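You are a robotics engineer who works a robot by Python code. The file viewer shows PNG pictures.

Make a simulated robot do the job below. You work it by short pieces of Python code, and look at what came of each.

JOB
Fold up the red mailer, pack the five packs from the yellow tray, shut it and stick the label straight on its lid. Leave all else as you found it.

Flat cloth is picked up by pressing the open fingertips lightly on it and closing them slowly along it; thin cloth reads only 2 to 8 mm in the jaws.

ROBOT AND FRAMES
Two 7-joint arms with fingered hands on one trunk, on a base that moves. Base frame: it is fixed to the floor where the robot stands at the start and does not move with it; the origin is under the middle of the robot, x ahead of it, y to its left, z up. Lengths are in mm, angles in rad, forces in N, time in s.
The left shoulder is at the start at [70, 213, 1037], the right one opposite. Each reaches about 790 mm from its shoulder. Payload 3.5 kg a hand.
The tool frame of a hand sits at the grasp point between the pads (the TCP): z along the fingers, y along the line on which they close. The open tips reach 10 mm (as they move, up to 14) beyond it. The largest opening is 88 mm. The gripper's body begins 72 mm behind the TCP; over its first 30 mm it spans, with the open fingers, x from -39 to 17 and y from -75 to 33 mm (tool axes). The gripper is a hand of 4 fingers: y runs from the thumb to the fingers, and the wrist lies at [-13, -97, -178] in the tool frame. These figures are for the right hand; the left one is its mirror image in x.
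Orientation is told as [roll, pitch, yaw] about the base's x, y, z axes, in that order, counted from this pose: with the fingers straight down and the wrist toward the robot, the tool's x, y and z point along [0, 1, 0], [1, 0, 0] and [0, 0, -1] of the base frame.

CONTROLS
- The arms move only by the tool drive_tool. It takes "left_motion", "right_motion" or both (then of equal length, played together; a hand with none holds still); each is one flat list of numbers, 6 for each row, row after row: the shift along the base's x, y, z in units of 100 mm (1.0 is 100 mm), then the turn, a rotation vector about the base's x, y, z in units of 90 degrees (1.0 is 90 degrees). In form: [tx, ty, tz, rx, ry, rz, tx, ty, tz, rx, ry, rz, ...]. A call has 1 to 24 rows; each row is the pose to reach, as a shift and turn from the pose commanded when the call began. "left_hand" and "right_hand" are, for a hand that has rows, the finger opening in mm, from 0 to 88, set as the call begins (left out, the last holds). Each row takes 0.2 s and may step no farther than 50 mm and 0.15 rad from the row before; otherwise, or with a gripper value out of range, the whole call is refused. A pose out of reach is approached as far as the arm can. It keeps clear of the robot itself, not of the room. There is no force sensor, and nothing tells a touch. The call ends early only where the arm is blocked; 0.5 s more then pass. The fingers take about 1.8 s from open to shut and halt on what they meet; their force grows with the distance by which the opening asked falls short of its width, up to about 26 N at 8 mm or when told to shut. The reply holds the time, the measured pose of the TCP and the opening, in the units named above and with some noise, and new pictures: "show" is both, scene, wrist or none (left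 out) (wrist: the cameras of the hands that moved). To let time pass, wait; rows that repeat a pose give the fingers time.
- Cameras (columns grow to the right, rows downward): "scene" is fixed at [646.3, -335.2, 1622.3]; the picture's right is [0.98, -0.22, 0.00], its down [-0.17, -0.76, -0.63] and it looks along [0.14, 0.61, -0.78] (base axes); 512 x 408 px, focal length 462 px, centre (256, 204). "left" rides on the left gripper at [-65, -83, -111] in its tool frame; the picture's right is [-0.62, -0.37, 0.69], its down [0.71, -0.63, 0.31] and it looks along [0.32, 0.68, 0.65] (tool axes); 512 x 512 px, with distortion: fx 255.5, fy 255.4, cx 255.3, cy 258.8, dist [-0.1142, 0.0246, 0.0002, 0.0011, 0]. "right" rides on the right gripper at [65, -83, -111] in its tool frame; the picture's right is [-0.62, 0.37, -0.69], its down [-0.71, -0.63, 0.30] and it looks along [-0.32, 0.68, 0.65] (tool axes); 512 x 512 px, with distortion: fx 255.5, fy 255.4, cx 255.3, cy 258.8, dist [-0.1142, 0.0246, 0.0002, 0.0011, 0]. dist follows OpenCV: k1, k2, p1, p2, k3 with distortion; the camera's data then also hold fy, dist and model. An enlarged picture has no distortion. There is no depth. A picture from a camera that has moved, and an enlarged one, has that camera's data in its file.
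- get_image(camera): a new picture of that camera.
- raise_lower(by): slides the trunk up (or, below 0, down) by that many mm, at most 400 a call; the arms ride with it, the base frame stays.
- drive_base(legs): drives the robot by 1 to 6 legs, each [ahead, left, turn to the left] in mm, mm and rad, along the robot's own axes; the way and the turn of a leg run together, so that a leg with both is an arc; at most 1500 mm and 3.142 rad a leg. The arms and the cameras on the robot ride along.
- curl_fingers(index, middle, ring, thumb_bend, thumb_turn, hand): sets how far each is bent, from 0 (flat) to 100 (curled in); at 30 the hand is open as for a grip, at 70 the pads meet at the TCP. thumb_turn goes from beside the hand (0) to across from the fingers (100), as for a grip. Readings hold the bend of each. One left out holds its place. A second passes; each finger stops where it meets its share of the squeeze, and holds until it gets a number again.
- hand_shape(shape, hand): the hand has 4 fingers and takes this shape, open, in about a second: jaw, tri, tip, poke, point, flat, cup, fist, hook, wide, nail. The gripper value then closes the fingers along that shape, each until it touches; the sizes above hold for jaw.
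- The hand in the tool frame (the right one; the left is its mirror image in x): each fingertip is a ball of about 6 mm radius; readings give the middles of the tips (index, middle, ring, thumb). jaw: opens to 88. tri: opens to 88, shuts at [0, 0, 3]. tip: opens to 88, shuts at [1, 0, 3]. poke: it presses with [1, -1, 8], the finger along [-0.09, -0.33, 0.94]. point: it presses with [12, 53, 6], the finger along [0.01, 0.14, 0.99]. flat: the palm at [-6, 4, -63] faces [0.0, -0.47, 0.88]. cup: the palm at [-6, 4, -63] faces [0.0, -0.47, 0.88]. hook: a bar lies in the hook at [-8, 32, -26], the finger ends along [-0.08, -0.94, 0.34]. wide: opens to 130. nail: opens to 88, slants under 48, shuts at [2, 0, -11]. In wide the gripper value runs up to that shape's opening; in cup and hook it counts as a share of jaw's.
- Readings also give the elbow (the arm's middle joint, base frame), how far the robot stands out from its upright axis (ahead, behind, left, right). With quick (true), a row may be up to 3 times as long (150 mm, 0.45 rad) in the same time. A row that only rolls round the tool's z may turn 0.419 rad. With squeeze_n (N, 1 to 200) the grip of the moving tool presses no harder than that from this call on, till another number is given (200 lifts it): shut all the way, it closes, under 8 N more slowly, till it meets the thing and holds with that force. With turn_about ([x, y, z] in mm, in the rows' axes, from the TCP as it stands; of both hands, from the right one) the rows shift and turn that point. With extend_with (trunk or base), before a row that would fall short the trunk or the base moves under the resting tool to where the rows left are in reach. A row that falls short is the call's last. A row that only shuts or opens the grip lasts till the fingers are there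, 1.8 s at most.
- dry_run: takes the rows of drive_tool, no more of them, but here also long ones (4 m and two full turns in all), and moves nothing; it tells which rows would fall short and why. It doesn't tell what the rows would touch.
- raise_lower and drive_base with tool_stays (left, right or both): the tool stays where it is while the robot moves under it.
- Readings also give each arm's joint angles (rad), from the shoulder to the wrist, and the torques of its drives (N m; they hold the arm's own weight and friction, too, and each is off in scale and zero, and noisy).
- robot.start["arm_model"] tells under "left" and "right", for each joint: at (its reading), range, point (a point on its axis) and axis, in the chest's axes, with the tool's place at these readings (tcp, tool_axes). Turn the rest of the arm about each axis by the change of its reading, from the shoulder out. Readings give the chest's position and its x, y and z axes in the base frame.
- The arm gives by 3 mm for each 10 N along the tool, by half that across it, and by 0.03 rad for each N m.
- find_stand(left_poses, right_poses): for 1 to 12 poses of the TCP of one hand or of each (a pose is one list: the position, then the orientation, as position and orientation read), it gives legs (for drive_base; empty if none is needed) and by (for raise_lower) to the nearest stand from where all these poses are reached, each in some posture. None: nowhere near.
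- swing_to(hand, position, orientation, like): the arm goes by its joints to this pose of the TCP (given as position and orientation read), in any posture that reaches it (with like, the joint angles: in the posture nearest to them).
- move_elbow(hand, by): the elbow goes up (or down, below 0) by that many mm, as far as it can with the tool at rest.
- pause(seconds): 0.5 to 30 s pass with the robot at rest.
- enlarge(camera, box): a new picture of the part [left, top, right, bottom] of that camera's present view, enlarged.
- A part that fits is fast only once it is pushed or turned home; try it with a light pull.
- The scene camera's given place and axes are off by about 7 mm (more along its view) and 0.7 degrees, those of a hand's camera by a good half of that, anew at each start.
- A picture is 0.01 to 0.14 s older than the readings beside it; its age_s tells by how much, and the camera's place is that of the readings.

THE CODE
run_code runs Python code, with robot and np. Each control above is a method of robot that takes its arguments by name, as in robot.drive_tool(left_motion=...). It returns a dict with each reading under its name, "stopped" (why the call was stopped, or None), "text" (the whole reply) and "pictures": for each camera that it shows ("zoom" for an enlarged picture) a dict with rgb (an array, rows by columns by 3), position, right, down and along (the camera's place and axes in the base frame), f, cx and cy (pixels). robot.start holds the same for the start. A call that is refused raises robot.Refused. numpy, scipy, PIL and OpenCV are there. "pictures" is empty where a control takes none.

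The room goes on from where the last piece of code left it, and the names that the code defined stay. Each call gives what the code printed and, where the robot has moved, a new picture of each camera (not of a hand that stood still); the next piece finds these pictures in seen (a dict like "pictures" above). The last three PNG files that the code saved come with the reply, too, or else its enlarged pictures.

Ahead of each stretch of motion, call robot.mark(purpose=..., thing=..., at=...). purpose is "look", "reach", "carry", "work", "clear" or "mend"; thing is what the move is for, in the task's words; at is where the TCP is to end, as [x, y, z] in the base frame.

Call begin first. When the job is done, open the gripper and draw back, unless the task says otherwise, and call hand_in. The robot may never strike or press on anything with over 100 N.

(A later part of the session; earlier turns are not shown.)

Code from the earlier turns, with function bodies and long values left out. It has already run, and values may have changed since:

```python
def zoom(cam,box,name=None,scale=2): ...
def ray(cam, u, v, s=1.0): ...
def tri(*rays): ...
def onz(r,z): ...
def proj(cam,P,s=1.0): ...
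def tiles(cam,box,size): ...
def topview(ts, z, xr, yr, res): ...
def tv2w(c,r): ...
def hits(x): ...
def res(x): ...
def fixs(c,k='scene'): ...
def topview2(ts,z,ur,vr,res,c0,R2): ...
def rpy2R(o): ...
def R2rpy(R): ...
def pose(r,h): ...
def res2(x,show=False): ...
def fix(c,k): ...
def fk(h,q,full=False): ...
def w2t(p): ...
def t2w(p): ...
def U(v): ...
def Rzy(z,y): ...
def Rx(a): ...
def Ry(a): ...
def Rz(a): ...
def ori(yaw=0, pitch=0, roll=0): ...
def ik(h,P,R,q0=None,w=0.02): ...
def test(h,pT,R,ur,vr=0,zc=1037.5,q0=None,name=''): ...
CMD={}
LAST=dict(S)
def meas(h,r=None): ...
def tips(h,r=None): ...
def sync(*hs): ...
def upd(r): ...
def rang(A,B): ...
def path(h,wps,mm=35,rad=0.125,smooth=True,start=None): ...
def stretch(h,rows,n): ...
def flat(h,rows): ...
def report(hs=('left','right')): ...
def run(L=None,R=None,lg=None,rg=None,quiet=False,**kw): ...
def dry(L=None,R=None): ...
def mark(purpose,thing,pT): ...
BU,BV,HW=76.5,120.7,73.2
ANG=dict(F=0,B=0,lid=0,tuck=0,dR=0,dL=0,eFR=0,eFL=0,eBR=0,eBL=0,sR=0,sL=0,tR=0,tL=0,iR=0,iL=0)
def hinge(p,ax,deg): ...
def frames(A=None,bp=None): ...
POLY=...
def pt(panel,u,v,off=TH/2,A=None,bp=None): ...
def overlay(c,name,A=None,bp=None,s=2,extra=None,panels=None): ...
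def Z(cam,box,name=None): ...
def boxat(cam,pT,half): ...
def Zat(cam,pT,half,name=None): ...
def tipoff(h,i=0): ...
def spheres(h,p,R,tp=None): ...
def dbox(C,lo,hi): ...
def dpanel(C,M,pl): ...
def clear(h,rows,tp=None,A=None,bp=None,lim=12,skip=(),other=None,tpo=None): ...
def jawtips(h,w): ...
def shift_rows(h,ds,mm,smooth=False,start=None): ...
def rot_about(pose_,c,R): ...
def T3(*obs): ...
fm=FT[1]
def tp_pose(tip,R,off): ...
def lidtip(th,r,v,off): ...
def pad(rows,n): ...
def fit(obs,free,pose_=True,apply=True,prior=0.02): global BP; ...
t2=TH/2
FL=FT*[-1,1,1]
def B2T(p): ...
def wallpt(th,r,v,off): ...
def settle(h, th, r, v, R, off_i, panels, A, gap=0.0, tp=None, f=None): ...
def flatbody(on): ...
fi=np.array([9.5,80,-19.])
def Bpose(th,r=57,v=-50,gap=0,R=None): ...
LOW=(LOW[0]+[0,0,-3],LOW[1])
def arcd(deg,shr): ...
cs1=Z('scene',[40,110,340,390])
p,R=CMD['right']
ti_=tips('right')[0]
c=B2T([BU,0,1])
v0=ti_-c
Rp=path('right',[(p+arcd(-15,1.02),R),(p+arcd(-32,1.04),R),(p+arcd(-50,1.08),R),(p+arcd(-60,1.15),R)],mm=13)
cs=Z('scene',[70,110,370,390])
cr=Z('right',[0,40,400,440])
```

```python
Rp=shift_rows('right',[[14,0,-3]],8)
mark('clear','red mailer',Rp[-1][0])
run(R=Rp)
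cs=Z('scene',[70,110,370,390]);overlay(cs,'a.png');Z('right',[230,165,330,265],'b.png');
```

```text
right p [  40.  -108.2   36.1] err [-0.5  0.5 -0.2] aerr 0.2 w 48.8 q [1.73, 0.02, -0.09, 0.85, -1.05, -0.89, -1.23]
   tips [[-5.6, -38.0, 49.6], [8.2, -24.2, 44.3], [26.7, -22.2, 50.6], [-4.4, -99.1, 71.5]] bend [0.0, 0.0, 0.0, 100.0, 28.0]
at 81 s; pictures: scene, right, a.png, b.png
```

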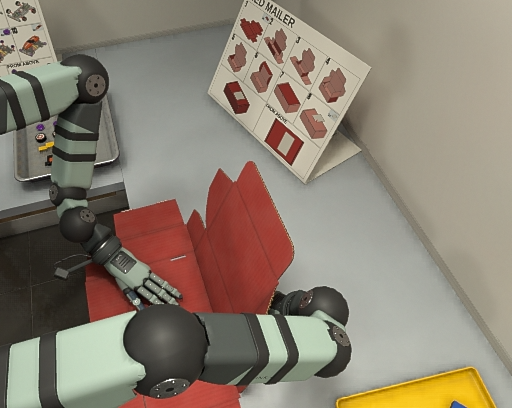

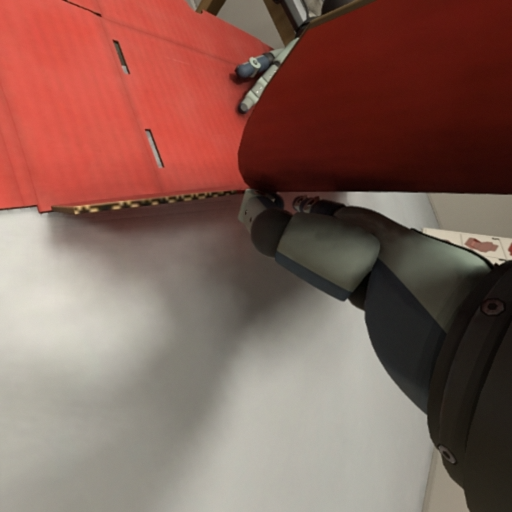

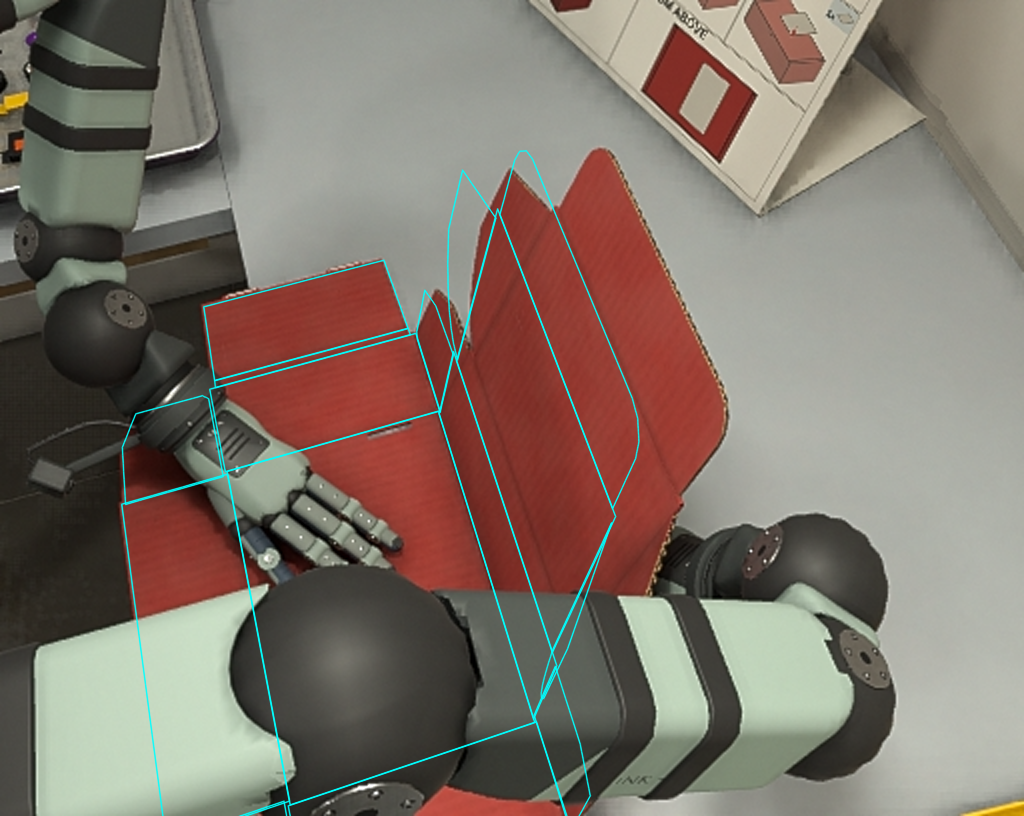

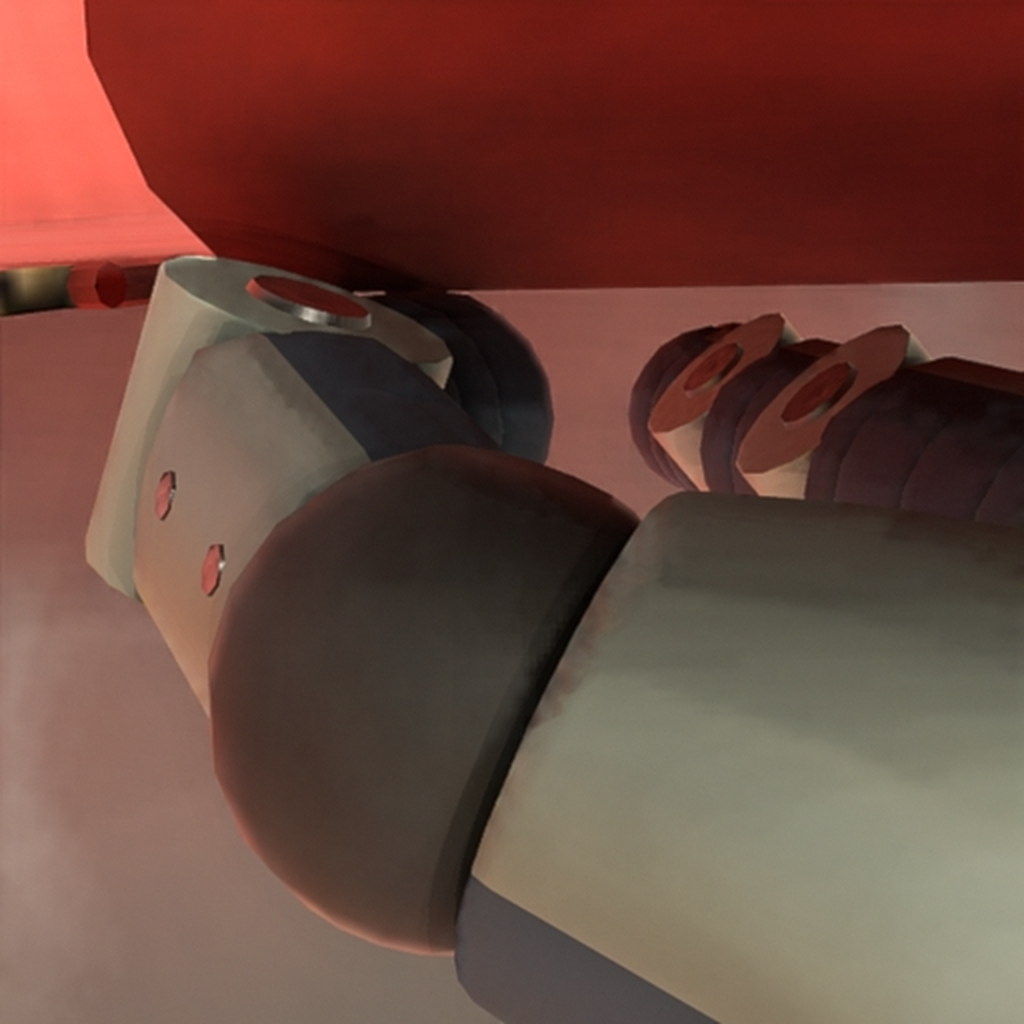

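```python
def Lpose(th,r,v,y,p_,gap=0): return settle('right',th,r,v,ori(y,p_),fm,['B','lid','dR','eBR'],dict(B=th,lid=0),gap=gap)[0]
Ws=[Lpose(58,95,-45,110,10,3),Lpose(48,125,-60,98,18,3),Lpose(38,150,-72,88,20,3)]
Rp=path('right',Ws,mm=16,rad=0.09);dry(R=Rp);clear('right',Rp,skip=list(POLY))
mark('clear','red mailer',Rp[-1][0])
run(R=Rp)
cs=Z('scene',[70,110,370,390]);overlay(cs,'a.png',A=dict(B=40))
```

```text
8 rows: every row is in reach
right fingertips at the last pose, as now bent (base frame): [[777.0, 24.0, 854.0], [795.0, 34.0, 853.0], [813.0, 28.0, 854.0], [756.0, -36.0, 850.0]]
right 8 rows; near: {}
right p [  82.  -144.5   26.4] err [1.4 0.2 1.2] aerr 0.1 w 49.1 q [1.42, 0.4, 0.52, 0.63, -0.93, -0.99, -1.17]
   tips [[75.0, -74.0, 73.0], [93.7, -66.8, 70.8], [110.9, -76.0, 73.8], [46.8, -132.4, 70.2]] bend [0.0, 0.0, 0.0, 100.0, 28.0]
at 83 s; pictures: scene, right, left, a.png
```

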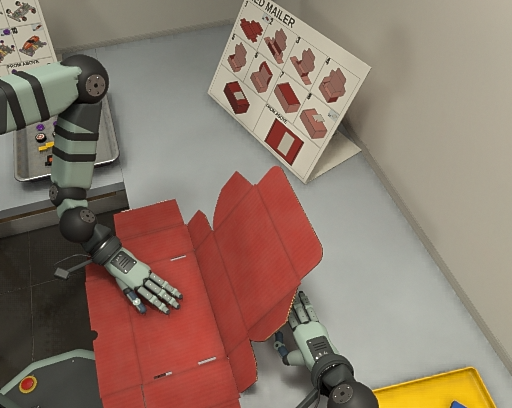

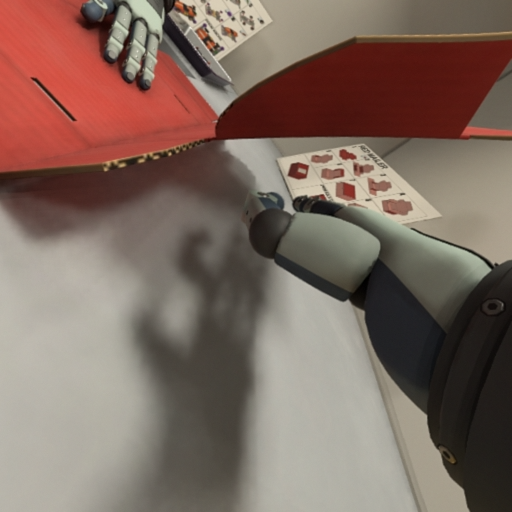

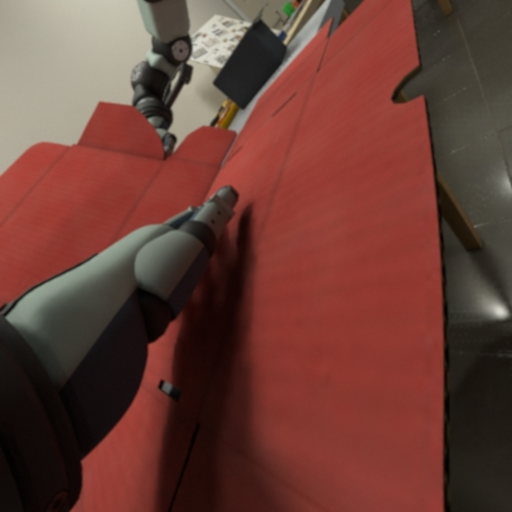

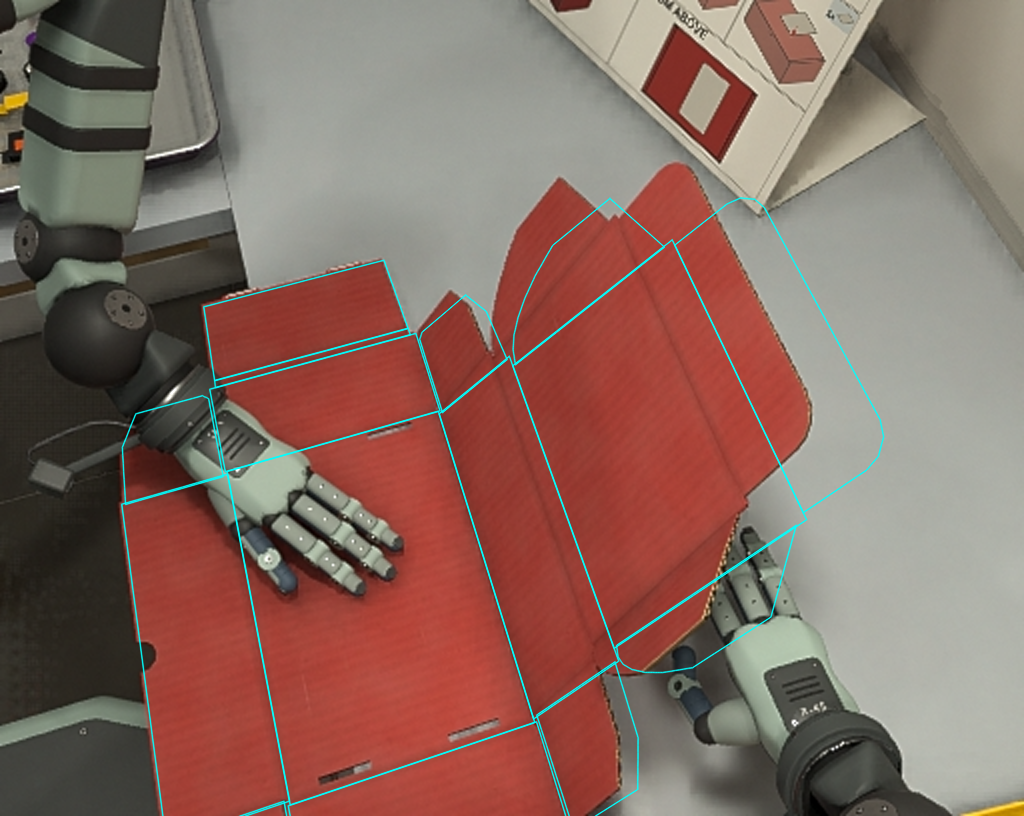

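```python
ANG.update(B=55);cl=Z('left',[0,80,260,340]);
fit([(cs,('dL',270,173),(559,178)),(cs,('eBL',131.7,190),(450,291)),(cs,('lid',298.7,-109.8),(747,498)),(cs,('lid',298.7,109.8),(615,216)),(cs,('iL',70.8,271.6),(383,260),t2),(cs,('iL',-70.8,271.6),(204,305),t2),
(cs,('base',-40.5,-114.2),(345,772),t2),(cs,('base',40.5,-114.2),(474,729),t2)],['B','lid'])
# thumb with its knuckle
_sp=spheres
def spheres(h,p,R,tp=None):
    C,r,N=_sp(h,p,R,tp);t=np.array(LAST[h+'_fingertips'] if tp is None else tp,float)[3]
    if abs(t[0])>20:
        s=np.sign(t[0]);k=np.array([[s*47,14,-44],[s*44,-2,-58]])
        C=np.vstack([C,k@R.T+p]);r=np.r_[r,10,12];N=N+['tIP','tMP']
    return C,r,N
def Bpose(th,r=57,v=-50,gap=0,R=None):
    y=np.interp(th,[55,80,95,110,135,175],[108,120,124,124,118,105]);p_=np.interp(th,[55,80,95,110,135,175],[16,14,8,2,-6,-8])
    return settle('right',th,r,v,ori(y,p_) if R is None else R,fi,['B','lid','dR','eBR'],dict(B=th,lid=0),gap=gap)
sched=[(55,85,-50,3),(68,62,-42,0),(82,58,-36,-1),(95,58,-32,-2),(108,58,-30,-2),(120,57,-30,-2),(132,55,-30,-2)]
Ws=[]
for th,r_,v,g in sched:
    w=Bpose(th,r_,v,g);Ws.append(w[0]);print(th,w[1:],end=' ');clear('right',[w[0]],A=dict(B=th,lid=0),lim=5,other=LOW,tpo=LAST['left_fingertips'])
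Rp=path('right',Ws,mm=14,rad=0.1);dry(R=Rp)
```

```text
dL 270 173 1.0;   eBL 131.7 190 1.3;   lid 298.7 -109.8 3.7;   lid 298.7 109.8 0.5;   iL 70.8 271.6 1.7;   iL -70.8 271.6 1.5;   base -40.5 -114.2 1.0;   base 40.5 -114.2 0.9;
pose [-121.5    4.9    0.5] {'B': 53.9, 'lid': -0.9}
55 (np.float64(23.0), 'eBR', 'tIP') right 1 rows; near: {'B': (4.0, 'tIP', 0), 'eBR': (2.8, 'tIP', 0)}
68 (np.float64(19.0), 'eBR', 'tIP') right 1 rows; near: {'B': (0.1, 'tIP', 0), 'eBR': (-0.4, 'tIP', 0)}
82 (np.float64(8.5), 'B', 'tIP') right 1 rows; near: {'B': (-1.3, 'tIP', 0), 'lid': (1.5, 'tIP', 0), 'dR': (3.0, 'tIP', 0), 'eBR': (-1.1, 'tIP', 0)}
95 (np.float64(6.0), 'B', 'i1') right 1 rows; near: {'B': (-2.1, 'i1', 0), 'lid': (3.0, 'tIP', 0), 'dR': (3.3, 'tIP', 0), 'eBR': (4.9, 'tIP', 0)}
108 (np.float64(5.5), 'B', 'i1') right 1 rows; near: {'B': (-2.4, 'i1', 0)}
120 (np.float64(5.5), 'B', 'i1') right 1 rows; near: {'B': (-2.2, 'i1', 0)}
132 (np.float64(5.5), 'B', 'i1') right 1 rows; near: {'B': (-2.0, 'i1', 0)}
11 rows: every row is in reach
right fingertips at the last pose, as now bent (base frame): [[620.0, 58.0, 829.0], [632.0, 75.0, 824.0], [650.0, 80.0, 828.0], [631.0, -1.0, 850.0]]
at 83 s; pictures: scene, 245_zoom.png
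```

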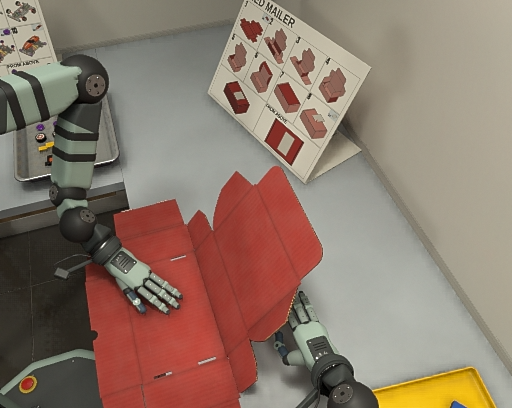

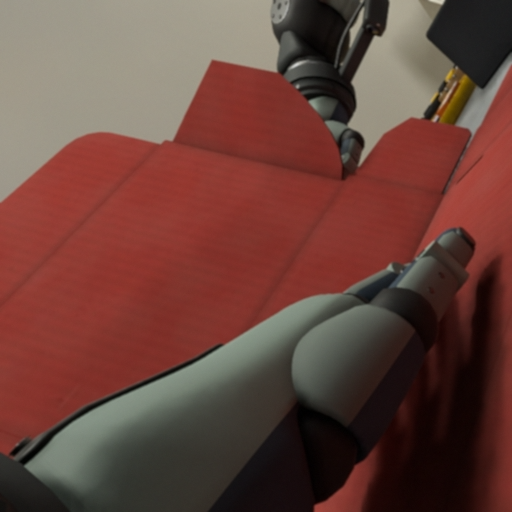

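```python
sched=[(55,85,-45,3),(68,62,-32,0),(82,58,-24,-1),(95,58,-22,-2),(108,58,-22,-2),(120,57,-22,-2),(130,55,-22,-2),(139,53,-22,-2)]
Ws=[Bpose(*s)[0] for s in sched]
clear('left',[meas('left')],A=dict(B=139,lid=0),lim=30,skip=('base','table','F'))
Rp=path('right',Ws,mm=14,rad=0.1)
mark('work','red mailer',Rp[-1][0])
run(R=Rp);print(LAST['right_joint torques'],LAST['right_fingertips'])
cs1=Z('scene',[40,110,340,390]);overlay(cs1,'a.png',A=dict(B=138,lid=0));cr=Z('right',[0,40,400,440]);overlay(cr,'b.png',A=dict(B=138,lid=0))
```

```text
left 1 rows; near: {'B': (22.1, 'r1', 0), 'lid': (27.4, 'back', 0), 'dL': (15.3, 'wrist', 0), 'eFL': (23.5, 'fl1', 0), 'sL': (24.0, 'fl1', 0)}
right p [-34.6 -86.4  31.7] err [ 1.8 -1.   2.3] aerr 0.5 w 50.3 q [1.96, -0.25, -0.31, 1.44, -1.06, -0.49, -1.4]
   tips [[-79.3, -14.8, 44.7], [-66.4, -2.1, 37.4], [-47.9, -0.0, 43.9], [-79.5, -76.3, 66.2]] bend [0.0, 0.0, 0.0, 100.0, 28.0]
[12.74, 0.36, -1.33, -2.31, -0.48, -0.47, -0.04] [[8.2, 82.2, -21.5], [-9.0, 88.6, -14.8], [-26.5, 81.6, -20.6], [35.7, 25.3, -37.3]]
at 86 s; pictures: scene, right, a.png, b.png
```

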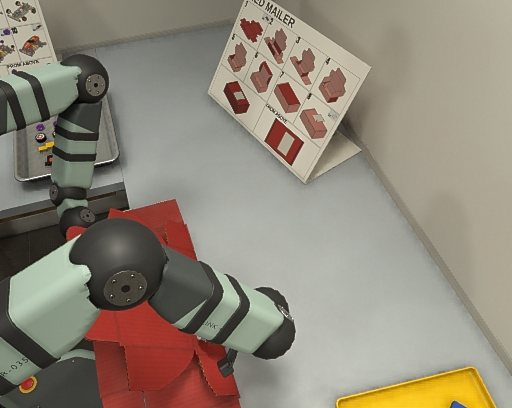

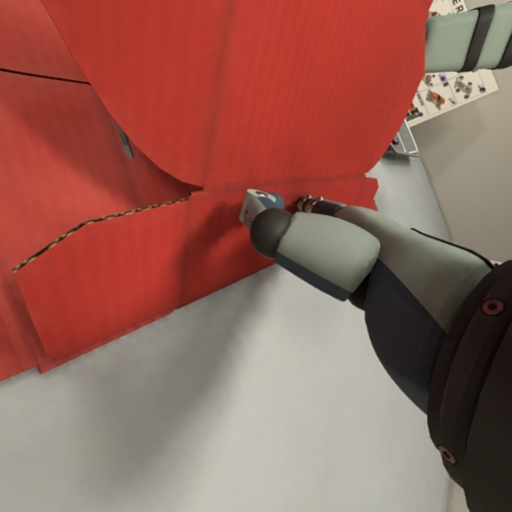

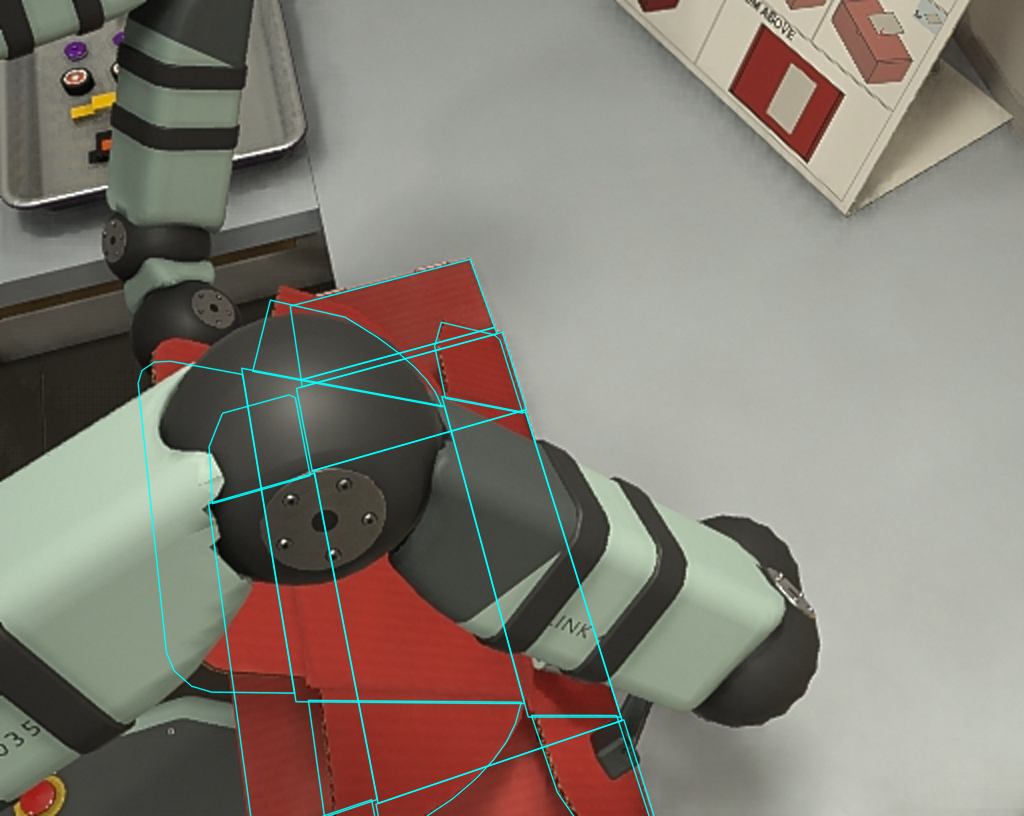

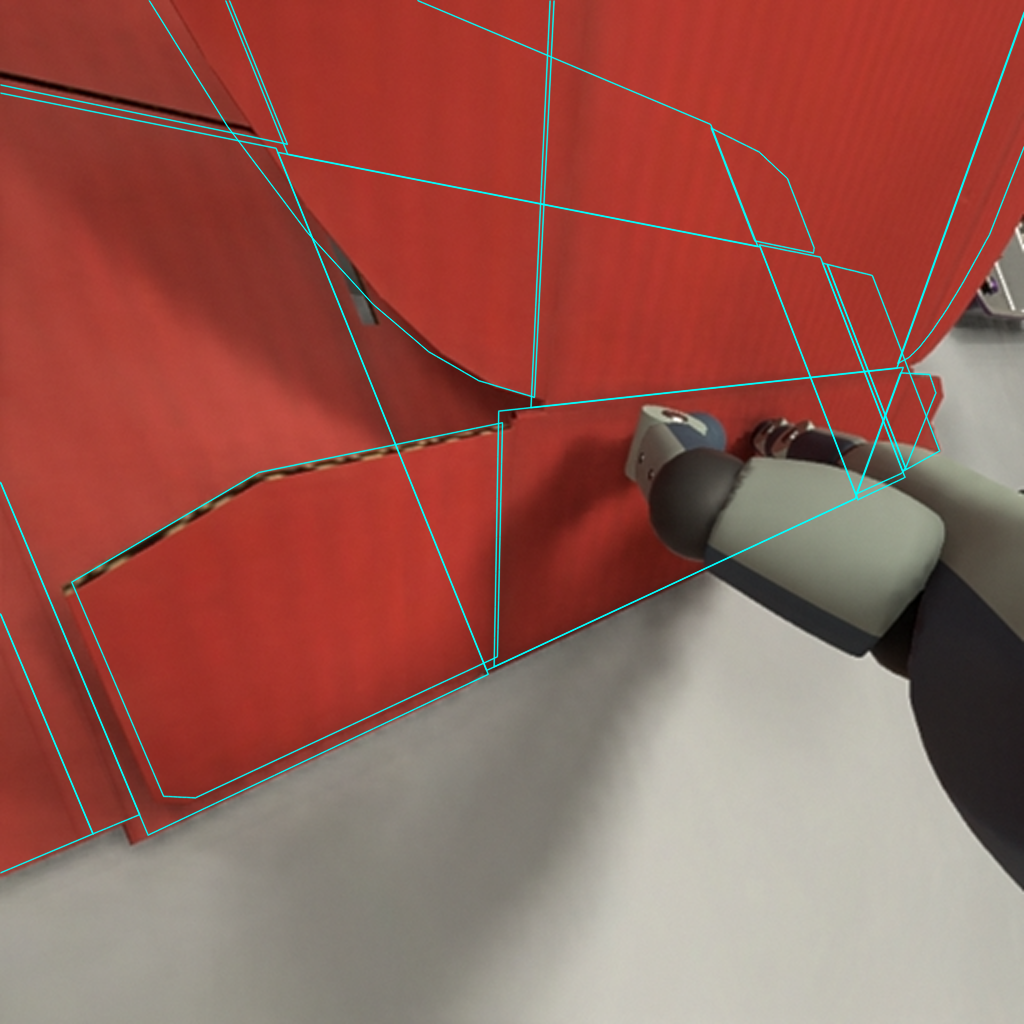

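```python
OUT=tp_pose([-108,236,16],ori(-28,15),FL[1])
Lp=path('left',[(LOW[0]+[0,0,14],LOW[1]),tp_pose([-112,110,14],ori(-42,15),FL[1]),OUT],mm=30)
Lp=path('left',[(LOW[0]+[0,0,14],LOW[1])],mm=7)+path('left',[tp_pose([-114,110,13],ori(-42,16),FL[1]),OUT],mm=32,start=(LOW[0]+[0,0,14],LOW[1]))
clear('left',Lp,A=dict(B=137,lid=0),lim=14,skip=('base','table','F','sL','iL','tL'));clear('left',[OUT],A=dict(B=172,lid=0),lim=25,skip=('base','table','F','sL','iL','tL'));dry(L=Lp)
Ws=[Bpose(*s)[0] for s in [(150,54,-24,-2),(160,55,-26,-2),(169,56,-28,-2)]]
Rp=path('right',Ws,mm=7,rad=0.06);dry(R=Rp)
p139=CMD['right']
mark('clear','red mailer',OUT[0])
run(L=Lp)
overlay(Z('right',[0,40,400,440]),'a.png',A=dict(B=136,lid=0))
```

```text
left 9 rows; near: {'dL': (11.6, 'fl2', 1), 'eFL': (8.6, 'tIP', 5)}
left 1 rows; near: {}
9 rows: every row is in reach
left fingertips at the last pose, as now bent (base frame): [[546.0, 299.0, 800.0], [561.0, 313.0, 797.0], [562.0, 333.0, 801.0], [502.0, 290.0, 809.0]]
6 rows: every row is in reach
right fingertips at the last pose, as now bent (base frame): [[601.0, 60.0, 803.0], [614.0, 72.0, 796.0], [633.0, 73.0, 801.0], [598.0, -1.0, 826.0]]
left p [-185.8  266.1  -25.5] err [-1.4 -0.3 -4.3] aerr 0.6 w 0.0 q [1.78, 1.05, -0.29, 2.3, -1.11, 0.32, -2.1]
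   tips [[-126.8, 222.9, 15.3], [-110.4, 236.7, 13.5], [-106.9, 255.7, 17.1], [-170.0, 220.3, 26.2]] bend [0.0, 0.0, 0.0, 70.0, 0.0]
at 88 s; pictures: scene, left, a.png
```

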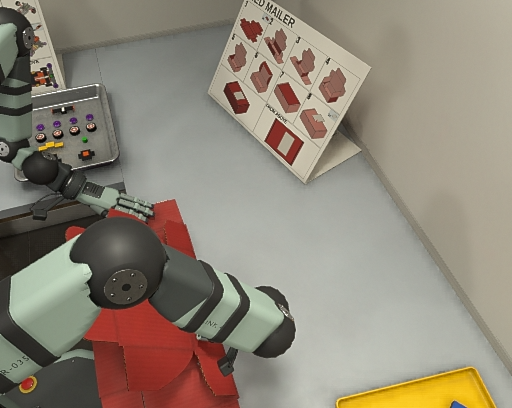

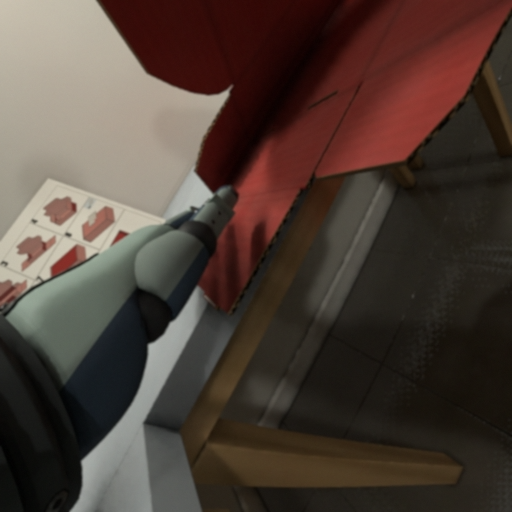

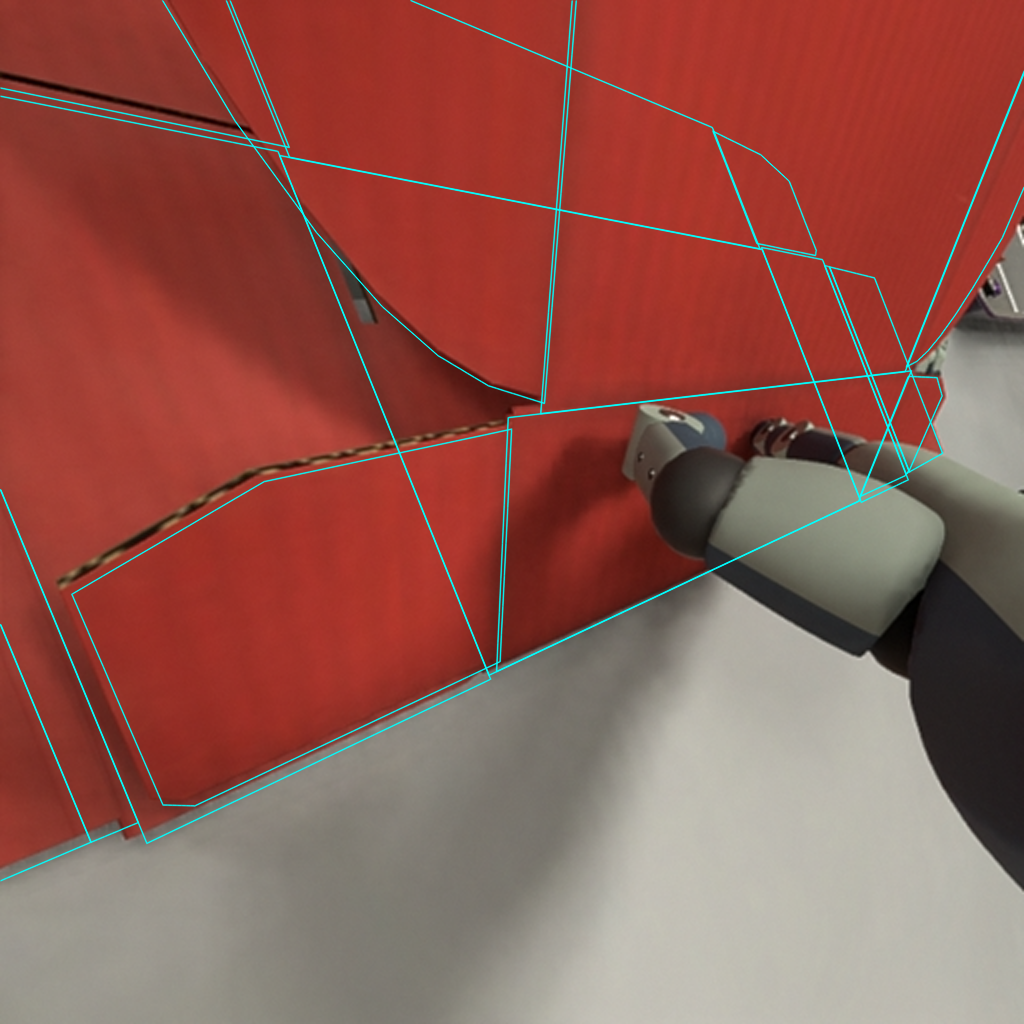

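```python
OUT2=(OUT[0]+[0,0,-9],OUT[1])
mark('work','red mailer',Rp[-1][0])
run(L=pad(path('left',[OUT2],mm=5),len(Rp)),R=Rp);print(LAST['right_joint torques'],LAST['right_fingertips'])
overlay(Z('right',[0,40,400,440]),'a.png',A=dict(B=167,lid=0));overlay(Z('left',[100,0,400,300]),'b.png',A=dict(B=167,lid=0))
```

```text
left p [-184.9  267.8  -30.8] err [-0.5  1.4 -0.6] aerr 0.7 w 0.0 q [1.71, 1.06, -0.22, 2.26, -1.11, 0.32, -2.1]
   tips [[-126.0, 224.7, 10.3], [-109.0, 238.2, 6.3], [-106.2, 257.4, 12.1], [-169.3, 222.0, 21.0]] bend [0.0, 0.0, 0.0, 70.0, 0.0]
right p [-64.8 -96.1  11.2] err [0.7 2.3 0.7] aerr 0.3 w 49.0 q [2.02, -0.2, -0.21, 1.69, -0.83, -0.34, -1.5]
   tips [[-97.8, -20.0, 20.5], [-82.2, -7.6, 14.2], [-63.6, -8.4, 20.8], [-107.1, -78.9, 45.1]] bend [0.0, 0.0, 0.0, 100.0, 28.0]
[13.19, 1.37, -0.49, -2.45, -0.95, -0.17, 0.04] [[9.6, 80.5, -20.0], [-9.0, 88.6, -14.8], [-26.5, 81.6, -20.6], [35.6, 24.0, -37.2]]
at 91 s; pictures: scene, right, left, a.png, b.png
```

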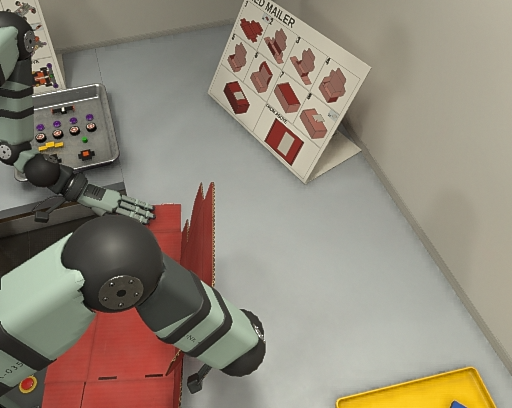

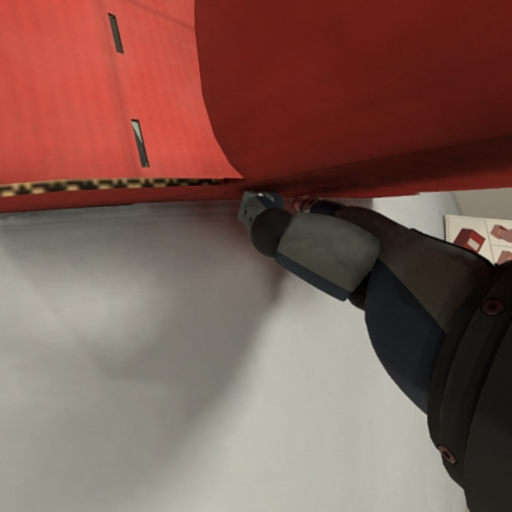

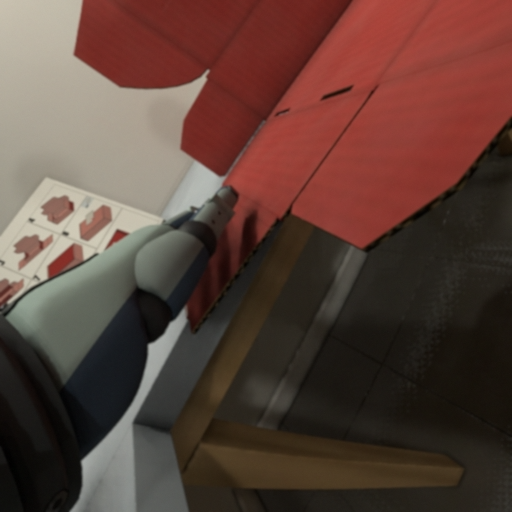

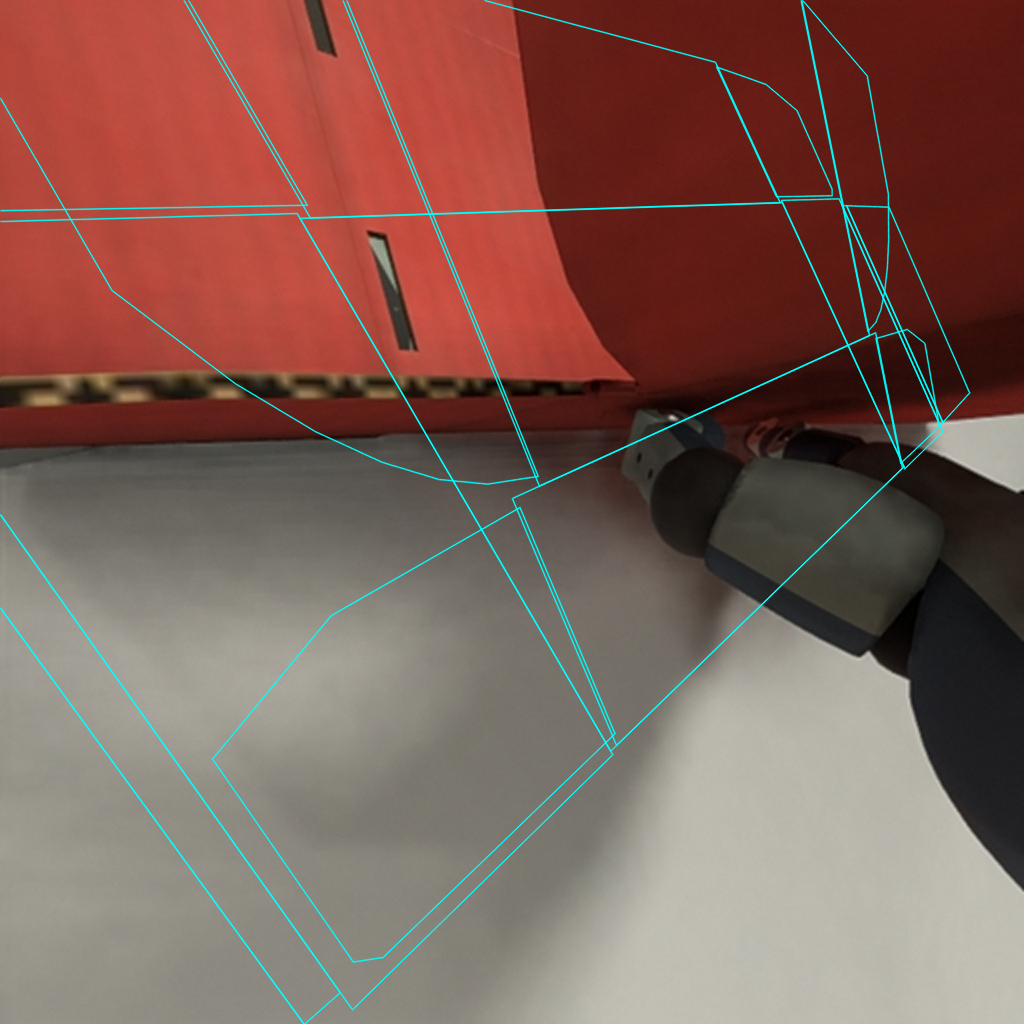

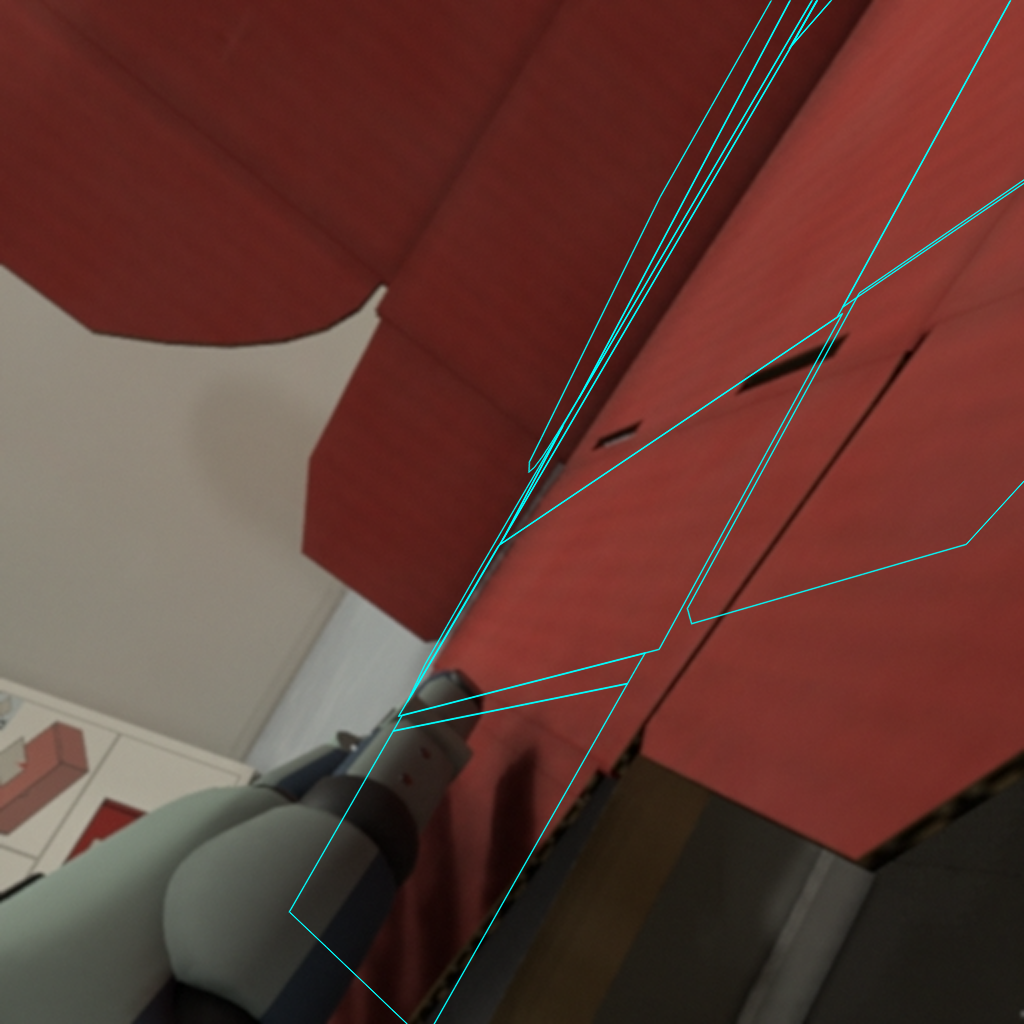

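```python
cs=Z('scene',[10,160,310,400],'a.png');cr=Z('right',[0,0,400,400],'b.png');cl=Z('left',[50,0,450,400],'c.png')
```

```text
at 91 s; pictures: a.png, b.png, c.png
```

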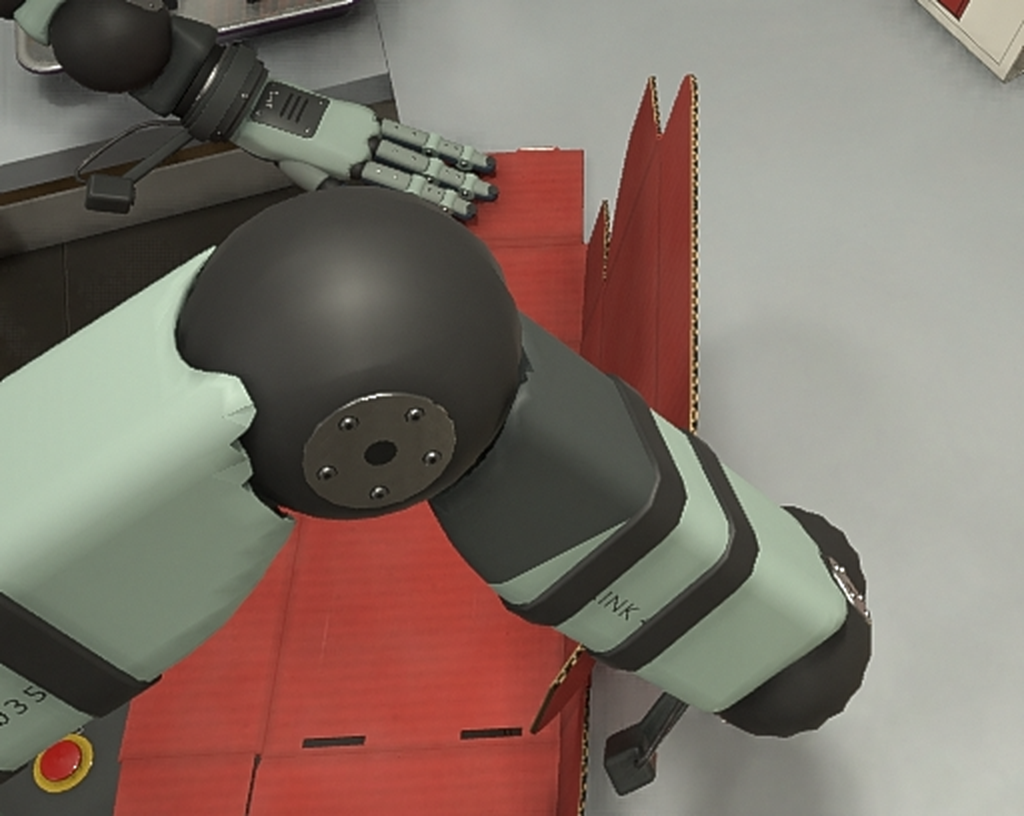

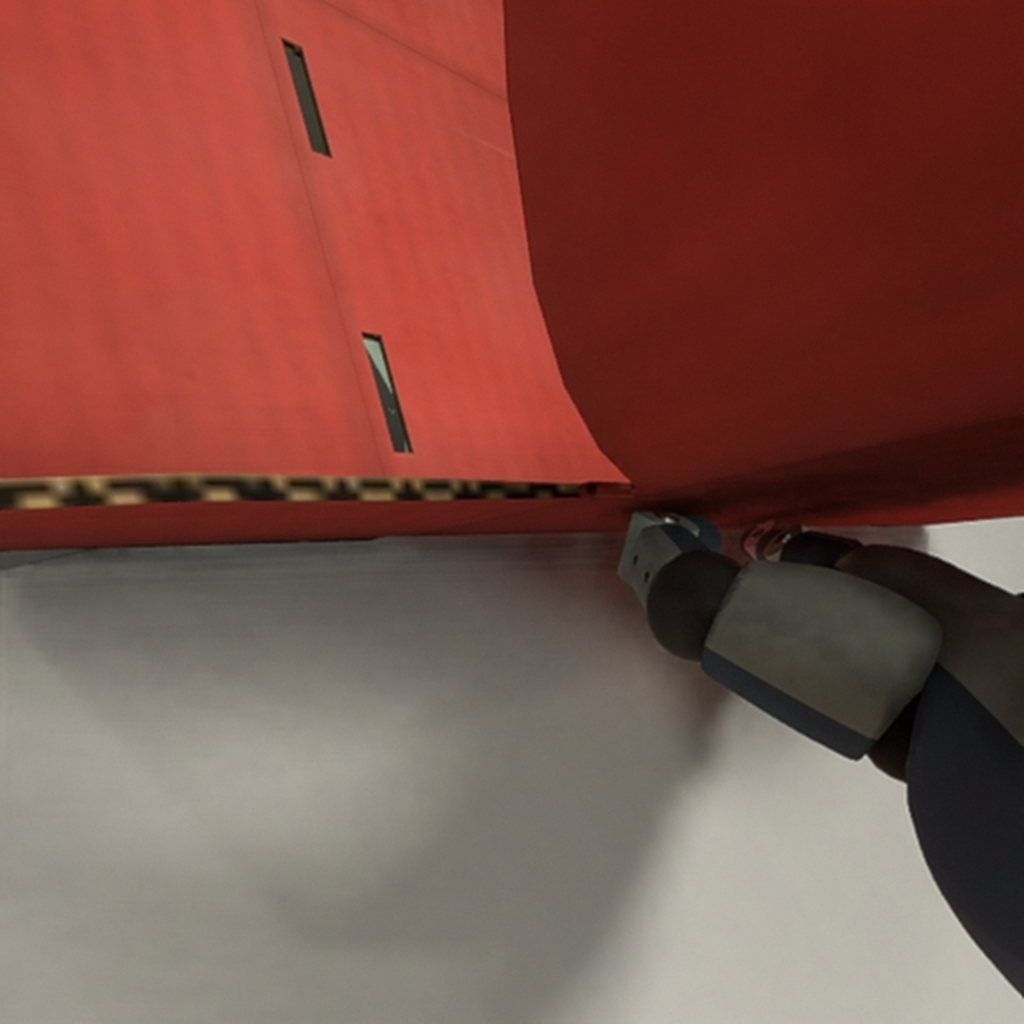

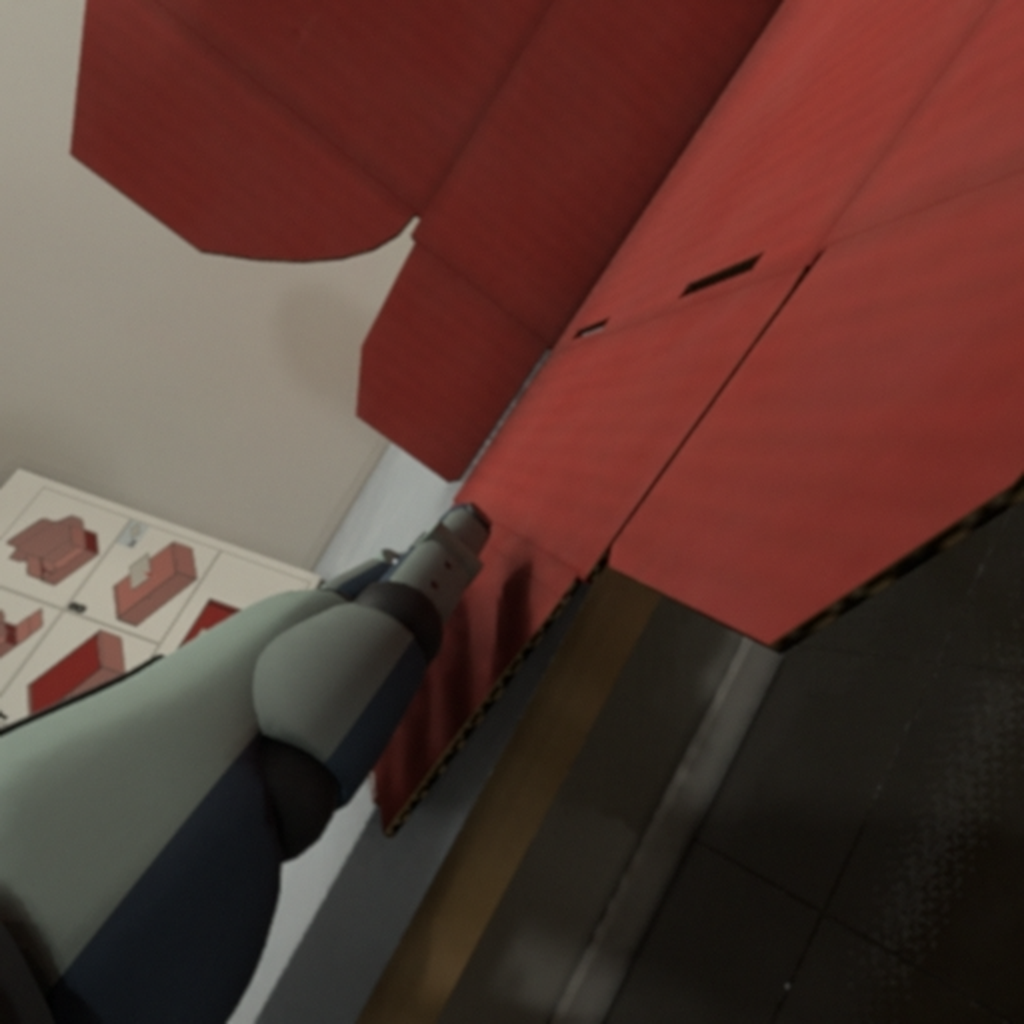

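```python
BP=[-185,10,-16];ANG.update(B=75)
fit([(cs,('base',-40.5,-114.2),(333,741),t2),(cs,('base',40.5,-114.2),(492,733),t2),(cs,('iL',70.8,271.6),(584,150),t2),(cs,('dL',270,173),(652,77)),(cs,('eBL',131.7,190),(604,201)),
(cr,('base',-40.5,-114.2),(307,98),t2),(cr,('base',40.5,-114.2),(387,393),t2),(cl,('dL',270,173),(71,153)),(cl,('dL',214.5,173),(202,251)),(cl,('eBL',131.7,190),(357,415)),(cl,('iL',-70.8,271.6),(387,830),t2),(cl,('eFL',-131.7,190),(777,645),t2),(cl,('base',-40.5,114.2),(722,274),t2)],['B','lid'])
def com(A=None,bp=None):
    F=frames(A,bp);m=0;c=0
    for k,pl in POLY.items():
        P=np.array(pl,float);x_,y_=P.T;x1,y1=np.roll(P,-1,0).T;cr_=x_*y1-x1*y_;a=cr_.sum()/2
        g=np.array([((x_+x1)*cr_).sum(),((y_+y1)*cr_).sum()])/(6*a);m+=abs(a);c=c+abs(a)*(F[k]@[g[0],g[1],0,1])[:3]
    return c/m
print('com',com(),com(dict(B=55)));clear('right',[meas('right')],lim=12)
for k,u,v in [('base',BU,-BV),('base',BU,BV),('base',-BU,BV),('base',-BU,-BV),('iR',70,-271),('iL',70,271),('iL',-70,271)]: print(k,u,v,pt(k,u,v))
```

```text
base -40.5 -114.2 0.9;   base 40.5 -114.2 0.6;   iL 70.8 271.6 0.8;   dL 270 173 1.4;   eBL 131.7 190 0.8;   base -40.5 -114.2 1.5;   base 40.5 -114.2 1.3;   dL 270 173 1.6;   dL 214.5 173 1.0;   eBL 131.7 190 0.8;   iL -70.8 271.6 0.4;   eFL -131.7 190 1.4;   base -40.5 114.2 1.8;
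pose [-185.4   14.9  -15.6] {'B': 72.4, 'lid': 0.5}
com [-150.6    5.4   55.9] [-135.5    1.2   48.2]
right 1 rows; near: {'table': (8.2, 'm1', 0), 'B': (-8.4, 'tIP', 0), 'lid': (-5.6, 'tMP', 0), 'dR': (4.4, 'tMP', 0)}
base 76.5 -120.7 [-144.1 -121.9    2.2]
base 76.5 120.7 [-79.3 110.6   2.2]
base -76.5 120.7 [-226.7  151.7    2.2]
base -76.5 -120.7 [-291.5  -80.8    2.2]
iR 70 -271 [-190.7 -264.9    2.2]
iL 70 271 [-45.2 257.2   2.2]
iL -70 271 [-180.1  294.7    2.2]
at 91 s; pictures: none, as the robot has not moved
```

```python
p,R=CMD['right'];FTr=np.array(LAST['right_fingertips'])
Rin=ori(58,-8)
tipin=B2T([45,-75,22])
Ws=[(p+[40,-12,0],R),(p+[72,-45,3],R),tp_pose([-30,-175,35],ori(92,-8),fm),tp_pose([-85,-250,60],ori(72,-10),fm),tp_pose([-175,-215,60],ori(60,-10),fm),tp_pose(tipin,Rin,fm)]
Rp=path('right',Ws,mm=30)
clear('right',Rp[3:],A=dict(B=54),lim=15);clear('right',Rp[3:],A=dict(B=64),lim=15);dry(R=Rp)
```

```text
right 17 rows; near: {'table': (13.6, 'm1', 0), 'base': (13.8, 'm1', 16)}
right 17 rows; near: {'table': (13.6, 'm1', 0), 'base': (13.8, 'm1', 16)}
20 rows: right hand would fall short: row 16, 17, 18, 19, 20 (row 16: joint 4 at its end (1 is at the shoulder); short by 9.0 mm and 0.0 rad; the last pose is in reach with the trunk moved by 50.0 mm; with extend_with the robot looks for a place from which the rows are in reach)
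right fingertips at the last pose, as now bent (base frame): [[522.0, 6.0, 810.0], [542.0, 4.0, 805.0], [556.0, -9.0, 810.0], [476.0, -32.0, 835.0]]
at 91 s; pictures: scene
```

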